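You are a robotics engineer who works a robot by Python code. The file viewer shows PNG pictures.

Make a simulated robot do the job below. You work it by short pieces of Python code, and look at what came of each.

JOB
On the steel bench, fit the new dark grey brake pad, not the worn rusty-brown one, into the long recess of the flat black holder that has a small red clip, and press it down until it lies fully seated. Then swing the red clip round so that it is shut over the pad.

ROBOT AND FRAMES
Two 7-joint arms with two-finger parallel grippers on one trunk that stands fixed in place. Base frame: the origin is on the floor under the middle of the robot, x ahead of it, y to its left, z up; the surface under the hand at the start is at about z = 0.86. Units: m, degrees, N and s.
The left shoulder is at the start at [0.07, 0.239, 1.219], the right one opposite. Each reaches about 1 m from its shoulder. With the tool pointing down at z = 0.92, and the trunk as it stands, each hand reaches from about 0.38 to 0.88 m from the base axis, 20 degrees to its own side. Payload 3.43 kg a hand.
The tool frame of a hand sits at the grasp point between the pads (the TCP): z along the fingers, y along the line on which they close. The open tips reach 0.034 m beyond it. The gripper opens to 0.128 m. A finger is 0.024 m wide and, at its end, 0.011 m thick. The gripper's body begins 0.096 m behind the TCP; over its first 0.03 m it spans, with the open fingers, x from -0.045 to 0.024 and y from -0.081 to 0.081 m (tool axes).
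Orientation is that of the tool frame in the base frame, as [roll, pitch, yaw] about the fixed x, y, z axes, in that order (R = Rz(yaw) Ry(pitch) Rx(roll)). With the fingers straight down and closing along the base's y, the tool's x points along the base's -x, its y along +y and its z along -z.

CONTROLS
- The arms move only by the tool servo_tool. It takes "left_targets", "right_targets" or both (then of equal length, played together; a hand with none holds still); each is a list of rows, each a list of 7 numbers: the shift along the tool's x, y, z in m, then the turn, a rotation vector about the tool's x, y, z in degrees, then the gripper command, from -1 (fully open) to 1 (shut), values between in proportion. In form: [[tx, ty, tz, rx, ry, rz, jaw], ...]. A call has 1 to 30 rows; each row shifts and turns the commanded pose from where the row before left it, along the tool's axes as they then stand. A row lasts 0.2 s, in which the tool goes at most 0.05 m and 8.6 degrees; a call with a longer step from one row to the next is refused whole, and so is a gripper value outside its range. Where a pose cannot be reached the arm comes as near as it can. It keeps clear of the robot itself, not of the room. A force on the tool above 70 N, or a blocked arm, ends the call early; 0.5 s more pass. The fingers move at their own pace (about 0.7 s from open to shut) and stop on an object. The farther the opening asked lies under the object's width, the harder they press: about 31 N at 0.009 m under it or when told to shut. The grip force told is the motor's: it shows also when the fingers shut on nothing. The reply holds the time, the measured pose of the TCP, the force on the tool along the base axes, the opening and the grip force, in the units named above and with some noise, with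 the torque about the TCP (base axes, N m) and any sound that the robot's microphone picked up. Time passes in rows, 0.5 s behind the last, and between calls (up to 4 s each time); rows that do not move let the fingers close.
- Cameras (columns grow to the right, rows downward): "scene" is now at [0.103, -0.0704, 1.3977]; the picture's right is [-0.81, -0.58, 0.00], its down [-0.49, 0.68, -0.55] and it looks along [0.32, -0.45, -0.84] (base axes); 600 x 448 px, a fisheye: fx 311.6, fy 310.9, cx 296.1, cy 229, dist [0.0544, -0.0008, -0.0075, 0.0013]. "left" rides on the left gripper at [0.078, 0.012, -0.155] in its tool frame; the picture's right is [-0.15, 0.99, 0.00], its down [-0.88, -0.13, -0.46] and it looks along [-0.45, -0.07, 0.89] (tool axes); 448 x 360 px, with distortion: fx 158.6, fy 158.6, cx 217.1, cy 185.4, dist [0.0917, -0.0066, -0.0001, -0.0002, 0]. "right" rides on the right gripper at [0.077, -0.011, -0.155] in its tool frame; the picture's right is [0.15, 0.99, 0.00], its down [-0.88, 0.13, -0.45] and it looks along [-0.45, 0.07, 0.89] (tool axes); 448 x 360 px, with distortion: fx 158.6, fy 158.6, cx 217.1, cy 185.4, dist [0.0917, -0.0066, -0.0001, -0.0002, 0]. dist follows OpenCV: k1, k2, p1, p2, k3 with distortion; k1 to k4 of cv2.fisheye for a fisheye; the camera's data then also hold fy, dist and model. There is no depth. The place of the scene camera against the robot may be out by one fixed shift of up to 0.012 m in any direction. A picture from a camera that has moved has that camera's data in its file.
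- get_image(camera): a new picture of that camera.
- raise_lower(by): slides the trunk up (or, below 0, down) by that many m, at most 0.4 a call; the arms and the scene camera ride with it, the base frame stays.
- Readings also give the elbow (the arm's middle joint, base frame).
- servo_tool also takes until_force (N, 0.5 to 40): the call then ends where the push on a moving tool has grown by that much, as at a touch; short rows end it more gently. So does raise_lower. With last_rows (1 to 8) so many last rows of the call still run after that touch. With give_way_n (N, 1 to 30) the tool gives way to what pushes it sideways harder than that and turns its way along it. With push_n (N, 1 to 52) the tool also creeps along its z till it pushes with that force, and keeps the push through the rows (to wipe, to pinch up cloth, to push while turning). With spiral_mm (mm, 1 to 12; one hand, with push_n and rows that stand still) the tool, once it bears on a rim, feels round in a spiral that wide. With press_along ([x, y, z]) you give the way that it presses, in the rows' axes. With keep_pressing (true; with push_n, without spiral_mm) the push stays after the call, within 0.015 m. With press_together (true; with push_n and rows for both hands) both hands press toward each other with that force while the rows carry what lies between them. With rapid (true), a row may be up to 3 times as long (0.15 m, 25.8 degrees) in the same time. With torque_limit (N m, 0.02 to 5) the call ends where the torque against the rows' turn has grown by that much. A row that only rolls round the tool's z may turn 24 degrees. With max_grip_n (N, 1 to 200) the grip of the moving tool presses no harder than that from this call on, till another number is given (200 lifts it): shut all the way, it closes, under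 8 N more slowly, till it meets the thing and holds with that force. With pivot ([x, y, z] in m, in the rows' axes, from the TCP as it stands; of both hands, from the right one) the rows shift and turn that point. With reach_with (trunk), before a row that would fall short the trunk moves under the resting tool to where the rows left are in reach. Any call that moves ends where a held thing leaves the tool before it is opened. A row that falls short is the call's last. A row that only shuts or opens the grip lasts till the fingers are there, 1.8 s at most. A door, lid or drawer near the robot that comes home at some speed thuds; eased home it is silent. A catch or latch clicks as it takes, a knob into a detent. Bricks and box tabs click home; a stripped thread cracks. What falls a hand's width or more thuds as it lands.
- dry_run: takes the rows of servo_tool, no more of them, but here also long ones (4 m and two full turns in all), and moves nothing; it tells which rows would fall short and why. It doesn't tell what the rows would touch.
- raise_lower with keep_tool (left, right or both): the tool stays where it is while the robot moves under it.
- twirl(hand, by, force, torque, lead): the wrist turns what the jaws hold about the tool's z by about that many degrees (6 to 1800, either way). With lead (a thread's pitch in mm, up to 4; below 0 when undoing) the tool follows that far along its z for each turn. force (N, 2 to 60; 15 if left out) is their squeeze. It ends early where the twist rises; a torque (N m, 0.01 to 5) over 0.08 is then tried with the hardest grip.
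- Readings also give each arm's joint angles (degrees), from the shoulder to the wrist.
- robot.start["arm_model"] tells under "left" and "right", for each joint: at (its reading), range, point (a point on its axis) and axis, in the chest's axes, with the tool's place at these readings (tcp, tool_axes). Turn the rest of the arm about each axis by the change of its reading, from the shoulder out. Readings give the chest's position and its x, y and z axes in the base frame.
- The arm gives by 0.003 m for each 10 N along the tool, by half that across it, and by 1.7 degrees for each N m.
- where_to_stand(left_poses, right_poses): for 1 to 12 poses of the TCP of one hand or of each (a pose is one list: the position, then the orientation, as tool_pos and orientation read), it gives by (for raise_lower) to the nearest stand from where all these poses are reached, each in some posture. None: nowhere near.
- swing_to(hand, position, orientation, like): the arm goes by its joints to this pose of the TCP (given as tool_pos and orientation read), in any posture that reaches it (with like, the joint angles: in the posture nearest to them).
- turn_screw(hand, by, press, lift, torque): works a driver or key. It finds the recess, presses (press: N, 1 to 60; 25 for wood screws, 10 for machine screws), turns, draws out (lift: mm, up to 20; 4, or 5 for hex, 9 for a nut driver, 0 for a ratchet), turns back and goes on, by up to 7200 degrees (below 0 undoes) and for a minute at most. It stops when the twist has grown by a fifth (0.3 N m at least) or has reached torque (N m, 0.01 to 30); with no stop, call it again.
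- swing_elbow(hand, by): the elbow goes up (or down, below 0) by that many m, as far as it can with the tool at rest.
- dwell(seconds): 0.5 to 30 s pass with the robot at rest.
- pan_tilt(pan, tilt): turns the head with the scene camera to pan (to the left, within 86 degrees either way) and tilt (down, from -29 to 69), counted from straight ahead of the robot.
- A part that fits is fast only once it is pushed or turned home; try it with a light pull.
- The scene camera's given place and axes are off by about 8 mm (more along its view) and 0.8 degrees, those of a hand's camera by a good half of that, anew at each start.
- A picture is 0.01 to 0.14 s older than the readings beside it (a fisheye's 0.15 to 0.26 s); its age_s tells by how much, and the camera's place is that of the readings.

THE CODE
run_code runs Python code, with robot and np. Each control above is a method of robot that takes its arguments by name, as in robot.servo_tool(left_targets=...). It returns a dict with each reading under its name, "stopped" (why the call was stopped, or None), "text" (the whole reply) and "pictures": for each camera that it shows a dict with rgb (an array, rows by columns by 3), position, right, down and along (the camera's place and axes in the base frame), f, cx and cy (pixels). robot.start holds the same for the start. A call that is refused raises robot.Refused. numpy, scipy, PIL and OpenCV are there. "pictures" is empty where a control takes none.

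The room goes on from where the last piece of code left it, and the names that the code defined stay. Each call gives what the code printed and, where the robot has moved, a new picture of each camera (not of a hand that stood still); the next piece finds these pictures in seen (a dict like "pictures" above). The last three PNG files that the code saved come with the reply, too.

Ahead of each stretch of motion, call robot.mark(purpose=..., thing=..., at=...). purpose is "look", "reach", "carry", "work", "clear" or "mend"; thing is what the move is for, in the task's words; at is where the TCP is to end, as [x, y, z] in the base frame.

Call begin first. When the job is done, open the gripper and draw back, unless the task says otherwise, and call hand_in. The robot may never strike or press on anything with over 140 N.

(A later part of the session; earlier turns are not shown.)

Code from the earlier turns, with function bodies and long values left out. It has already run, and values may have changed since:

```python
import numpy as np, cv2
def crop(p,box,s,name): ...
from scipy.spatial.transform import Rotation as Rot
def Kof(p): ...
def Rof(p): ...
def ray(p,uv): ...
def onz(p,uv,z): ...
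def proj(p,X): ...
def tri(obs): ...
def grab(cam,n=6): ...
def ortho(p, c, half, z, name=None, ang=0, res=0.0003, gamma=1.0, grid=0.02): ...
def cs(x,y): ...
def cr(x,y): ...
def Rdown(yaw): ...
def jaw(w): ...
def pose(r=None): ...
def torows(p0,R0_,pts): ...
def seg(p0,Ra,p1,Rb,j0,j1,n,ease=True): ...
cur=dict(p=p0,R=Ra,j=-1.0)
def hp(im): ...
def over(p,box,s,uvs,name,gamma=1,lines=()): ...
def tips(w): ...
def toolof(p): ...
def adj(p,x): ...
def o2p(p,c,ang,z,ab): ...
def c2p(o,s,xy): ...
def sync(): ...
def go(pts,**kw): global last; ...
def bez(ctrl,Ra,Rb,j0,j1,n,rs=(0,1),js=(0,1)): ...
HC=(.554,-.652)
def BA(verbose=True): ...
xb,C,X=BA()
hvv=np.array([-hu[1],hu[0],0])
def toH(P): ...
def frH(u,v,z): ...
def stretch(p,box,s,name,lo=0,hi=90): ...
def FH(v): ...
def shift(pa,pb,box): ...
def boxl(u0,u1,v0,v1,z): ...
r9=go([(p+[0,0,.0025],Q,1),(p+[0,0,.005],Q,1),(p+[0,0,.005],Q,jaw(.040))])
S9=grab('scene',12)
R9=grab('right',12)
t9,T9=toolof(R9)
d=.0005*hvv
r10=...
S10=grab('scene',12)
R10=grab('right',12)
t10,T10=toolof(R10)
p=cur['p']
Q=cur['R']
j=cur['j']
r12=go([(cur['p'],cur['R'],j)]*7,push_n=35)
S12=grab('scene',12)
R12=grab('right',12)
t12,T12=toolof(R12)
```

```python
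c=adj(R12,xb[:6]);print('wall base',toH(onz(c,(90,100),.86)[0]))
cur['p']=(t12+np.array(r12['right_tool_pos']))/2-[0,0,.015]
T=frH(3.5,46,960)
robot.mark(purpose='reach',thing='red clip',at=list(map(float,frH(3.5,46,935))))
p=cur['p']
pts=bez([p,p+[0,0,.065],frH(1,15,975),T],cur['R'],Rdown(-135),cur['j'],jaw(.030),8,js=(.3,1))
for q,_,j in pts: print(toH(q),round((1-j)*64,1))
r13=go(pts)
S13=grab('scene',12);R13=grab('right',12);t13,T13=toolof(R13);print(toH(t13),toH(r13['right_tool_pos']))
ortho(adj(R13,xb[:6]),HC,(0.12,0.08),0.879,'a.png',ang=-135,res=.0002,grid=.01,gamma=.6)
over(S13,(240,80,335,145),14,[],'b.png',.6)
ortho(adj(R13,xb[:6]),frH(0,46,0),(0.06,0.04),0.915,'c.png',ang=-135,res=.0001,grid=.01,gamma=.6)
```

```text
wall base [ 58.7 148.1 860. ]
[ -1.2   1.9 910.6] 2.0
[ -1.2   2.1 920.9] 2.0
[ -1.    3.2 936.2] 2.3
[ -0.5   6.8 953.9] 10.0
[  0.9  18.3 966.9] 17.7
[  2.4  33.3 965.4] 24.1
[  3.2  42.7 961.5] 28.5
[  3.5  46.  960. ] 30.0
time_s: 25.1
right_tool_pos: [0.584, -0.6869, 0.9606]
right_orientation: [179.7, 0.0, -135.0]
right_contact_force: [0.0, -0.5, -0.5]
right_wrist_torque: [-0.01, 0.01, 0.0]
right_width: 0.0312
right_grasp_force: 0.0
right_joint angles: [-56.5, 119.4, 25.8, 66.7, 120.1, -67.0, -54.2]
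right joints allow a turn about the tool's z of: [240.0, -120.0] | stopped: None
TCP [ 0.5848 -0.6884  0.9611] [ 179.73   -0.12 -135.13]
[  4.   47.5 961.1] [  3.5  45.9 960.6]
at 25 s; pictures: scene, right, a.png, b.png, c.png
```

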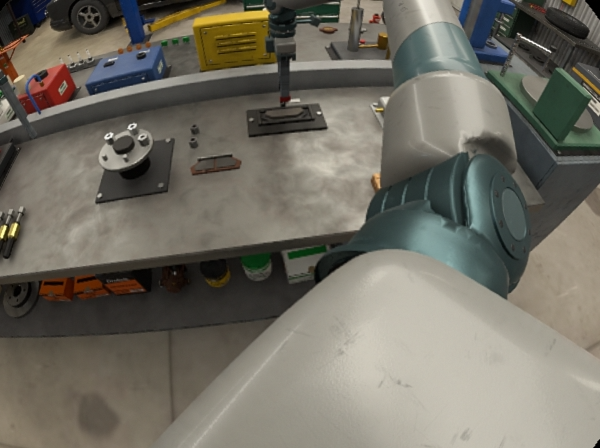

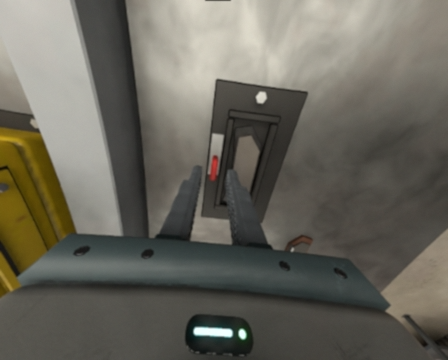

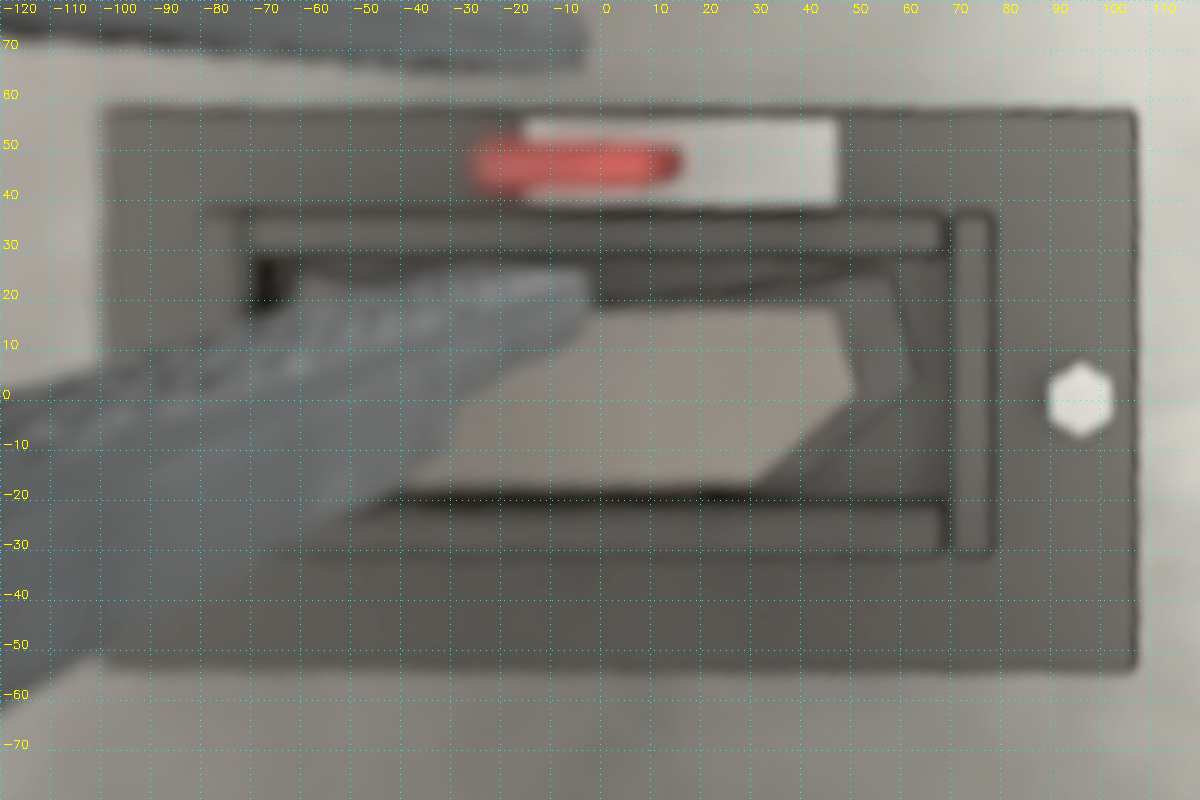

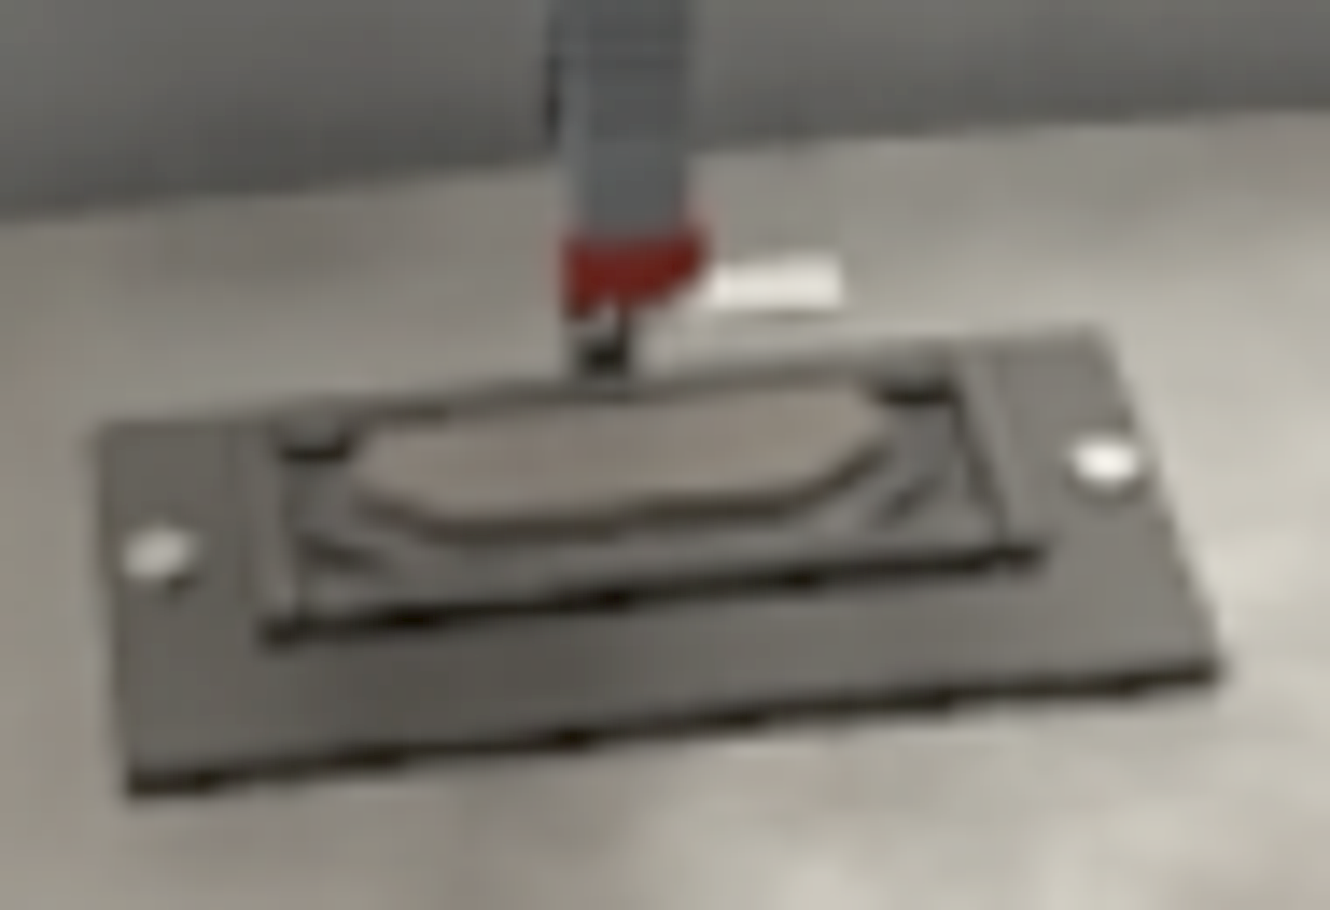

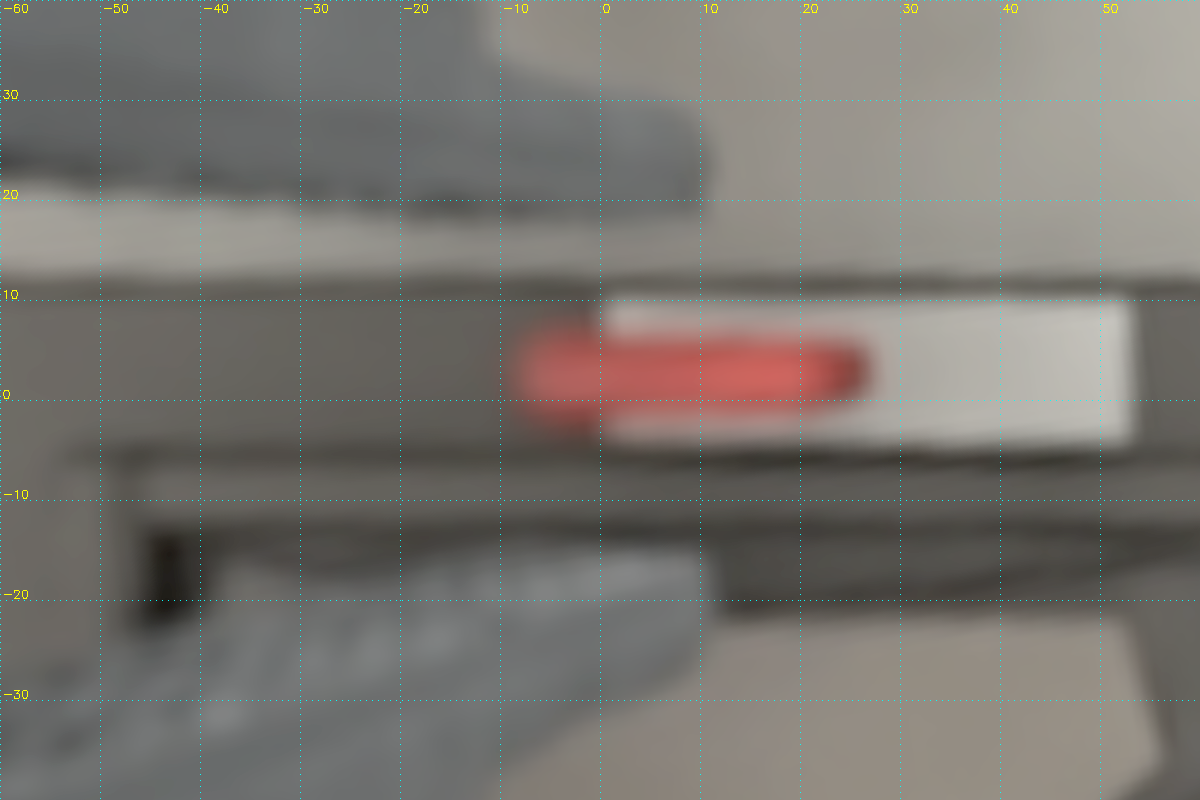

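```python
p=cur['p'];T=p+.0006*hvv+[0,0,-.0255]
pts=seg(p,cur['R'],T,Rdown(-135),cur['j'],jaw(.022),4);pts.append((T,Rdown(-135),1))
r14=go(pts)
print(FH(r14['right_contact_force']),FH(r14['right_wrist_torque']))
S14=grab('scene',12);R14=grab('right',12);t14,T14=toolof(R14);print(toH(t14),toH(r14['right_tool_pos']))
ortho(adj(R14,xb[:6]),HC,(0.12,0.08),0.879,'a.png',ang=-135,res=.0002,grid=.01,gamma=.6)
over(S14,(240,80,335,145),14,[],'b.png',.6)
print(robot.dry_run(right_targets=[[0,0,0,0,0,8,1]]*12)['text'])
```

```text
time_s: 26.8
right_tool_pos: [0.5833, -0.6868, 0.9339]
right_orientation: [-179.9, 0.1, -135.0]
right_contact_force: [1.8, -0.5, 1.2]
right_wrist_torque: [-0.02, -0.04, 0.0]
right_width: 0.008
right_grasp_force: 30.8
right_joint angles: [-59.7, 119.2, 26.4, 66.7, 120.3, -63.9, -54.4]
right joints allow a turn about the tool's z of: [250.0, -120.0] | stopped: None
TCP [ 0.5852 -0.6873  0.9352] [-179.77    0.14 -134.94]
[-0.919  1.626  1.2  ] [0.042 0.014 0.   ]
[  2.9  47.  935.2] [  3.9  45.3 933.9]
every row is in reach
at 27 s; pictures: scene, right, a.png, b.png
```

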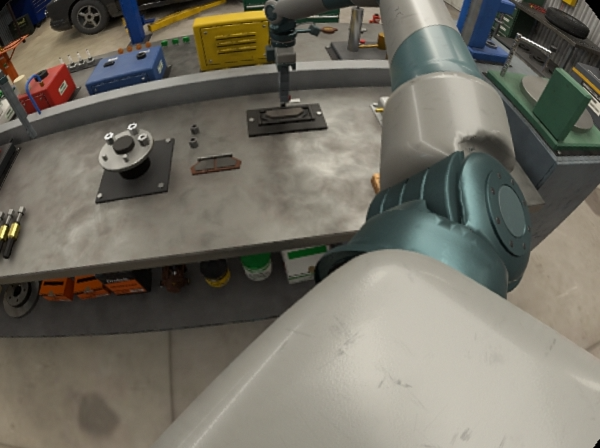

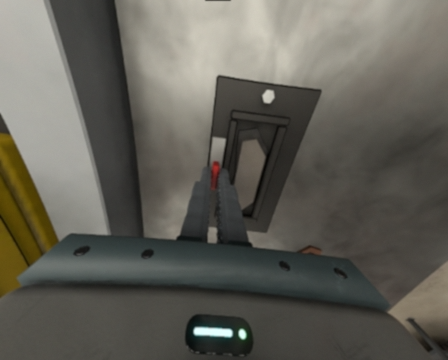

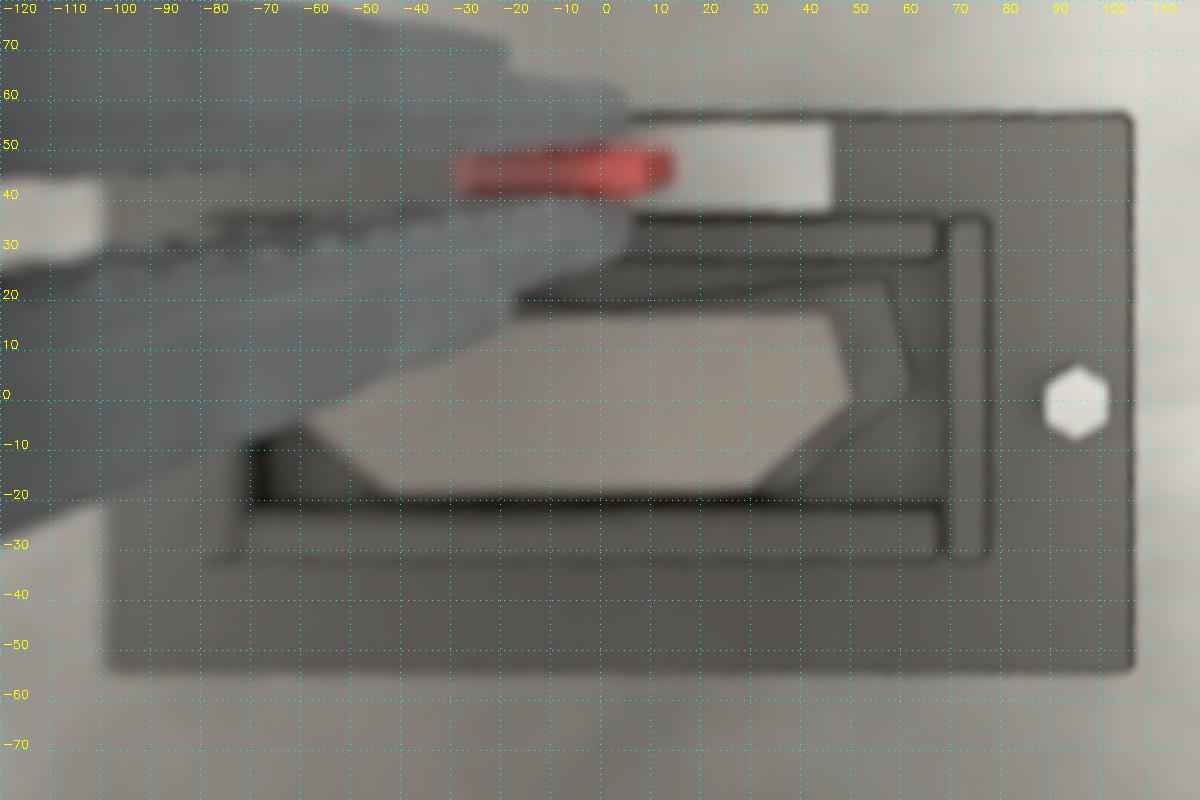

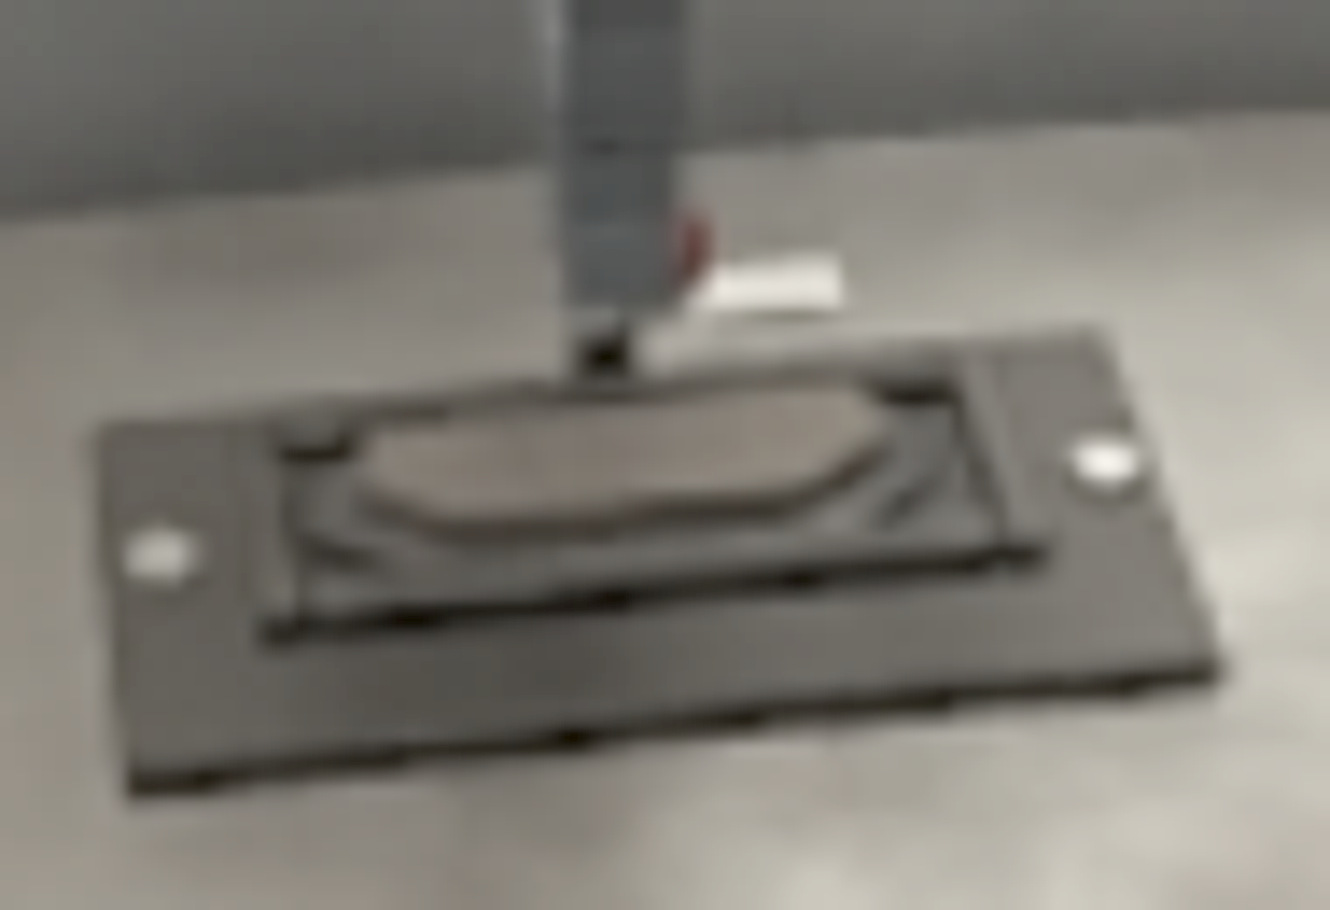

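```python
p=cur['p'];Q=cur['R'];piv=p+Q.apply([-.004,0,0])
pts=[];n=17
for i in range(1,n+1):
    a=90*(.5-.5*np.cos(np.pi*i/n));Z=Rot.from_euler('z',-a,degrees=True)
    pts.append((piv+Z.apply(p-piv),Z*Q,1))
robot.mark(purpose='work',thing='red clip',at=list(map(float,pts[-1][0])))
r15=go(pts,torque_limit=0.5)
print(FH(r15['right_contact_force']),FH(r15['right_wrist_torque']))
S15=grab('scene',12);R15=grab('right',12);t15,T15=toolof(R15);print(toH(t15),toH(r15['right_tool_pos']))
ortho(adj(R15,xb[:6]),HC,(0.12,0.08),0.886,'a.png',ang=-135,res=.0002,grid=.01,gamma=.6)
over(S15,(240,80,335,145),14,[],'b.png',.6)
```

```text
time_s: 30.6
right_tool_pos: [0.5834, -0.6846, 0.9346]
right_orientation: [-179.9, 0.4, 135.1]
right_contact_force: [2.2, -2.9, 0.2]
right_wrist_torque: [-0.41, -0.32, 0.07]
right_width: 0.0081
right_grasp_force: 31.1
right_joint angles: [-55.2, 124.9, 12.1, 68.0, 131.6, -57.2, 31.7]
right joints allow a turn about the tool's z of: [150.0, -210.0] | stopped: None
TCP [ 0.5846 -0.6825  0.9345] [-179.98    0.39  135.15]
[0.495 3.606 0.2  ] [ 0.516 -0.064  0.07 ]
[ -0.1  43.2 934.5] [  2.3  43.8 934.6]
at 31 s; pictures: scene, right, a.png, b.png
```

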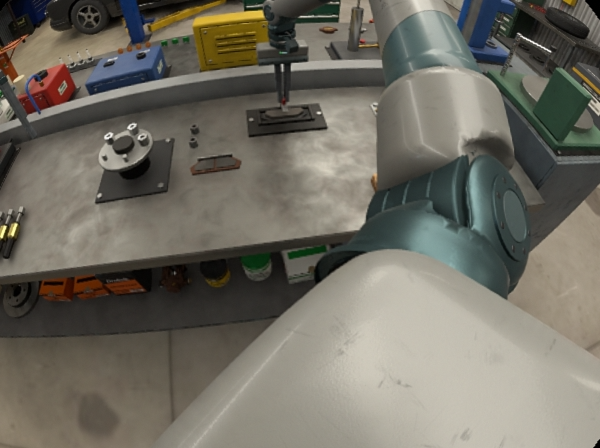

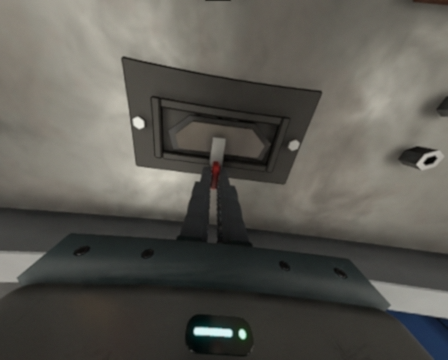

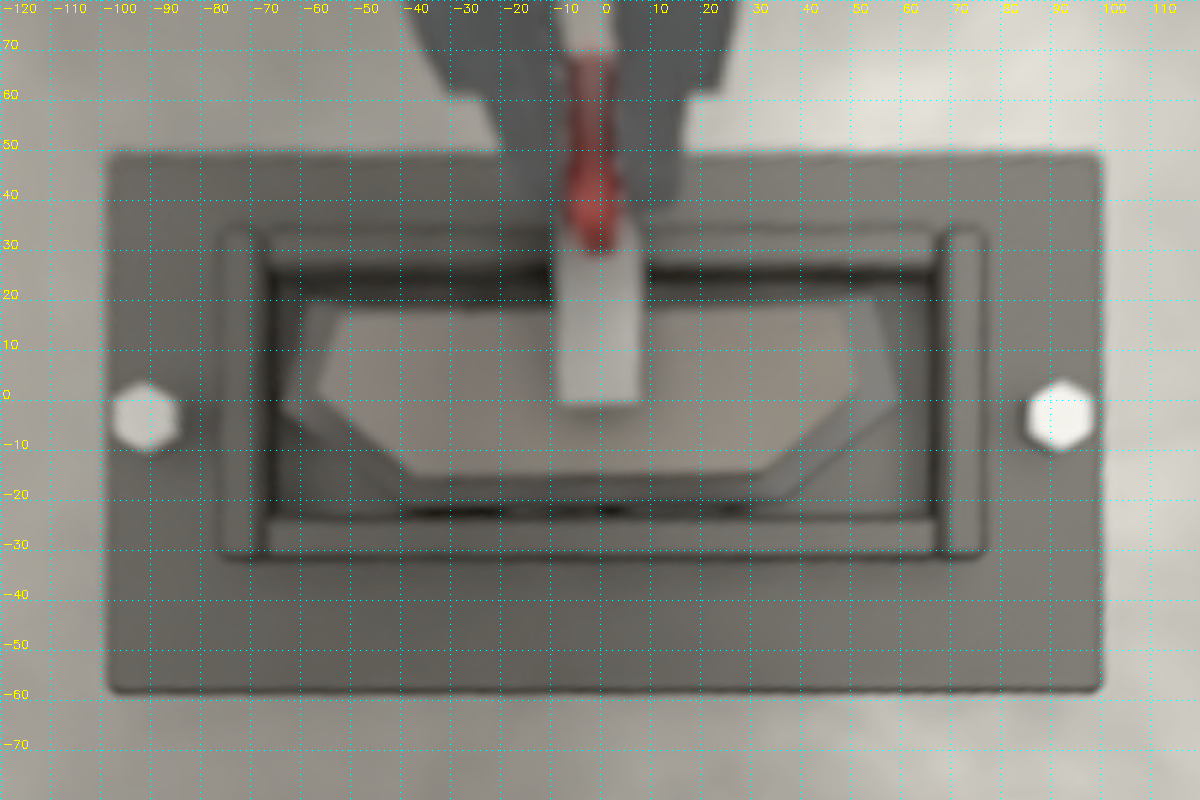

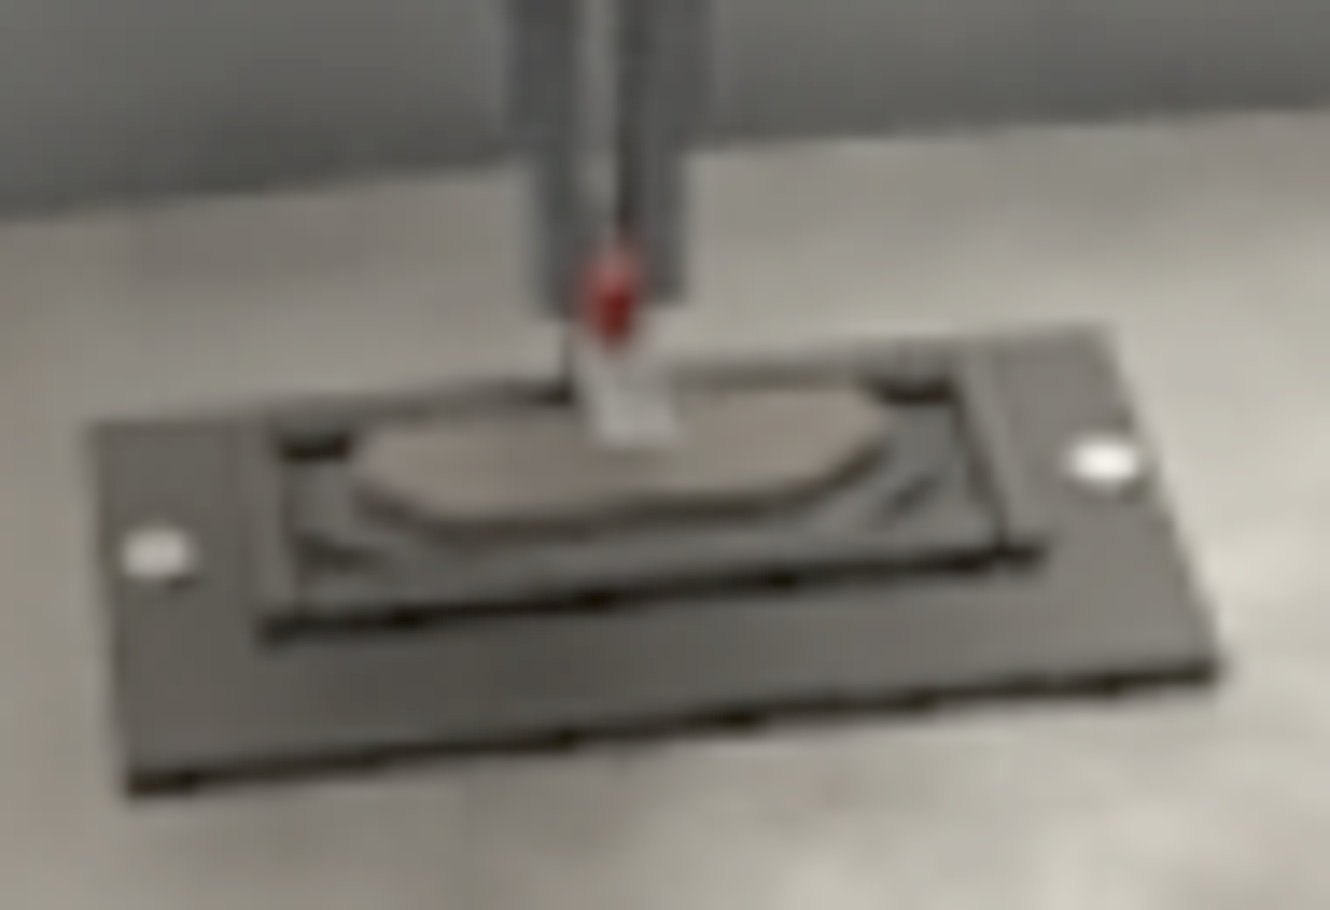

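```python
p=cur['p'];Q=cur['R'];T=frH(0,10,1050)
robot.mark(purpose='clear',thing='red clip',at=list(map(float,T)))
pts=[(p,Q,jaw(.035))]+bez([p,p+[0,0,.07],T],Q,Q,jaw(.035),jaw(.09),7,js=(.1,1))
r16=go(pts)
S16=grab('scene',12);R16=grab('right',12)
ortho(adj(R16,xb[:6]),HC,(0.12,0.08),0.886,'a.png',ang=-135,res=.0002,grid=.01,gamma=.6)
over(S16,(240,80,335,145),14,[],'b.png',.6)
```

```text
time_s: 33.3
right_tool_pos: [0.5606, -0.658, 1.0505]
right_orientation: [-179.9, 0.1, 135.4]
right_contact_force: [0.0, 0.1, -0.3]
right_wrist_torque: [0.0, -0.03, -0.01]
right_width: 0.0899
right_grasp_force: 0.1
right_joint angles: [-35.9, 125.7, 5.7, 76.9, 128.7, -66.3, 36.9]
right joints allow a turn about the tool's z of: [150.0, -210.0] | stopped: None
TCP [ 0.5609 -0.6576  1.0497] [-179.77    0.17  135.25]
at 33 s; pictures: scene, right, a.png, b.png
```

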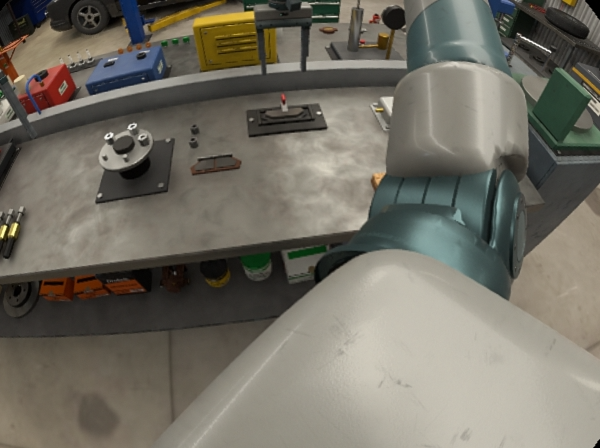

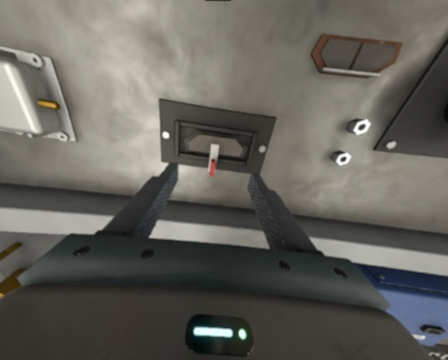

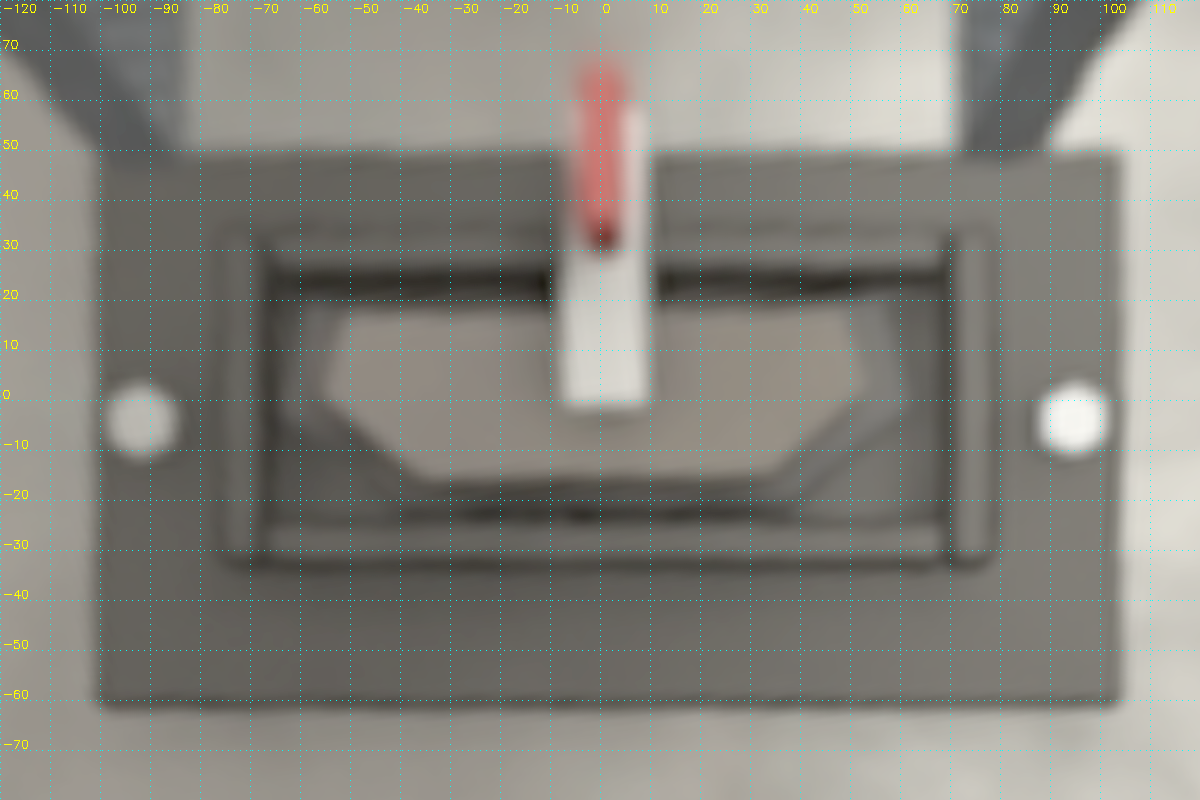

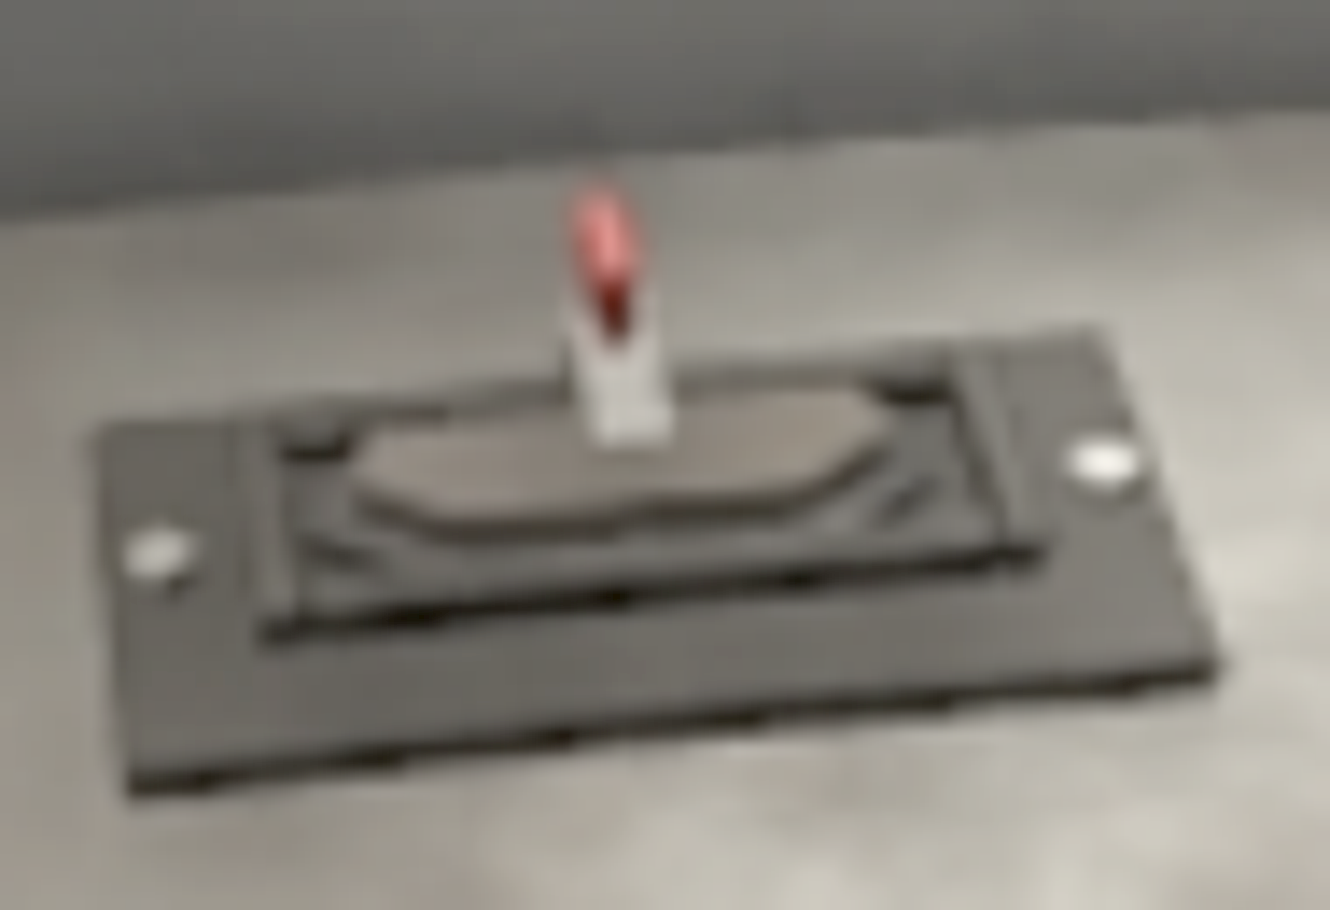

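Request:
hand_in()

```text
Handed in.
```

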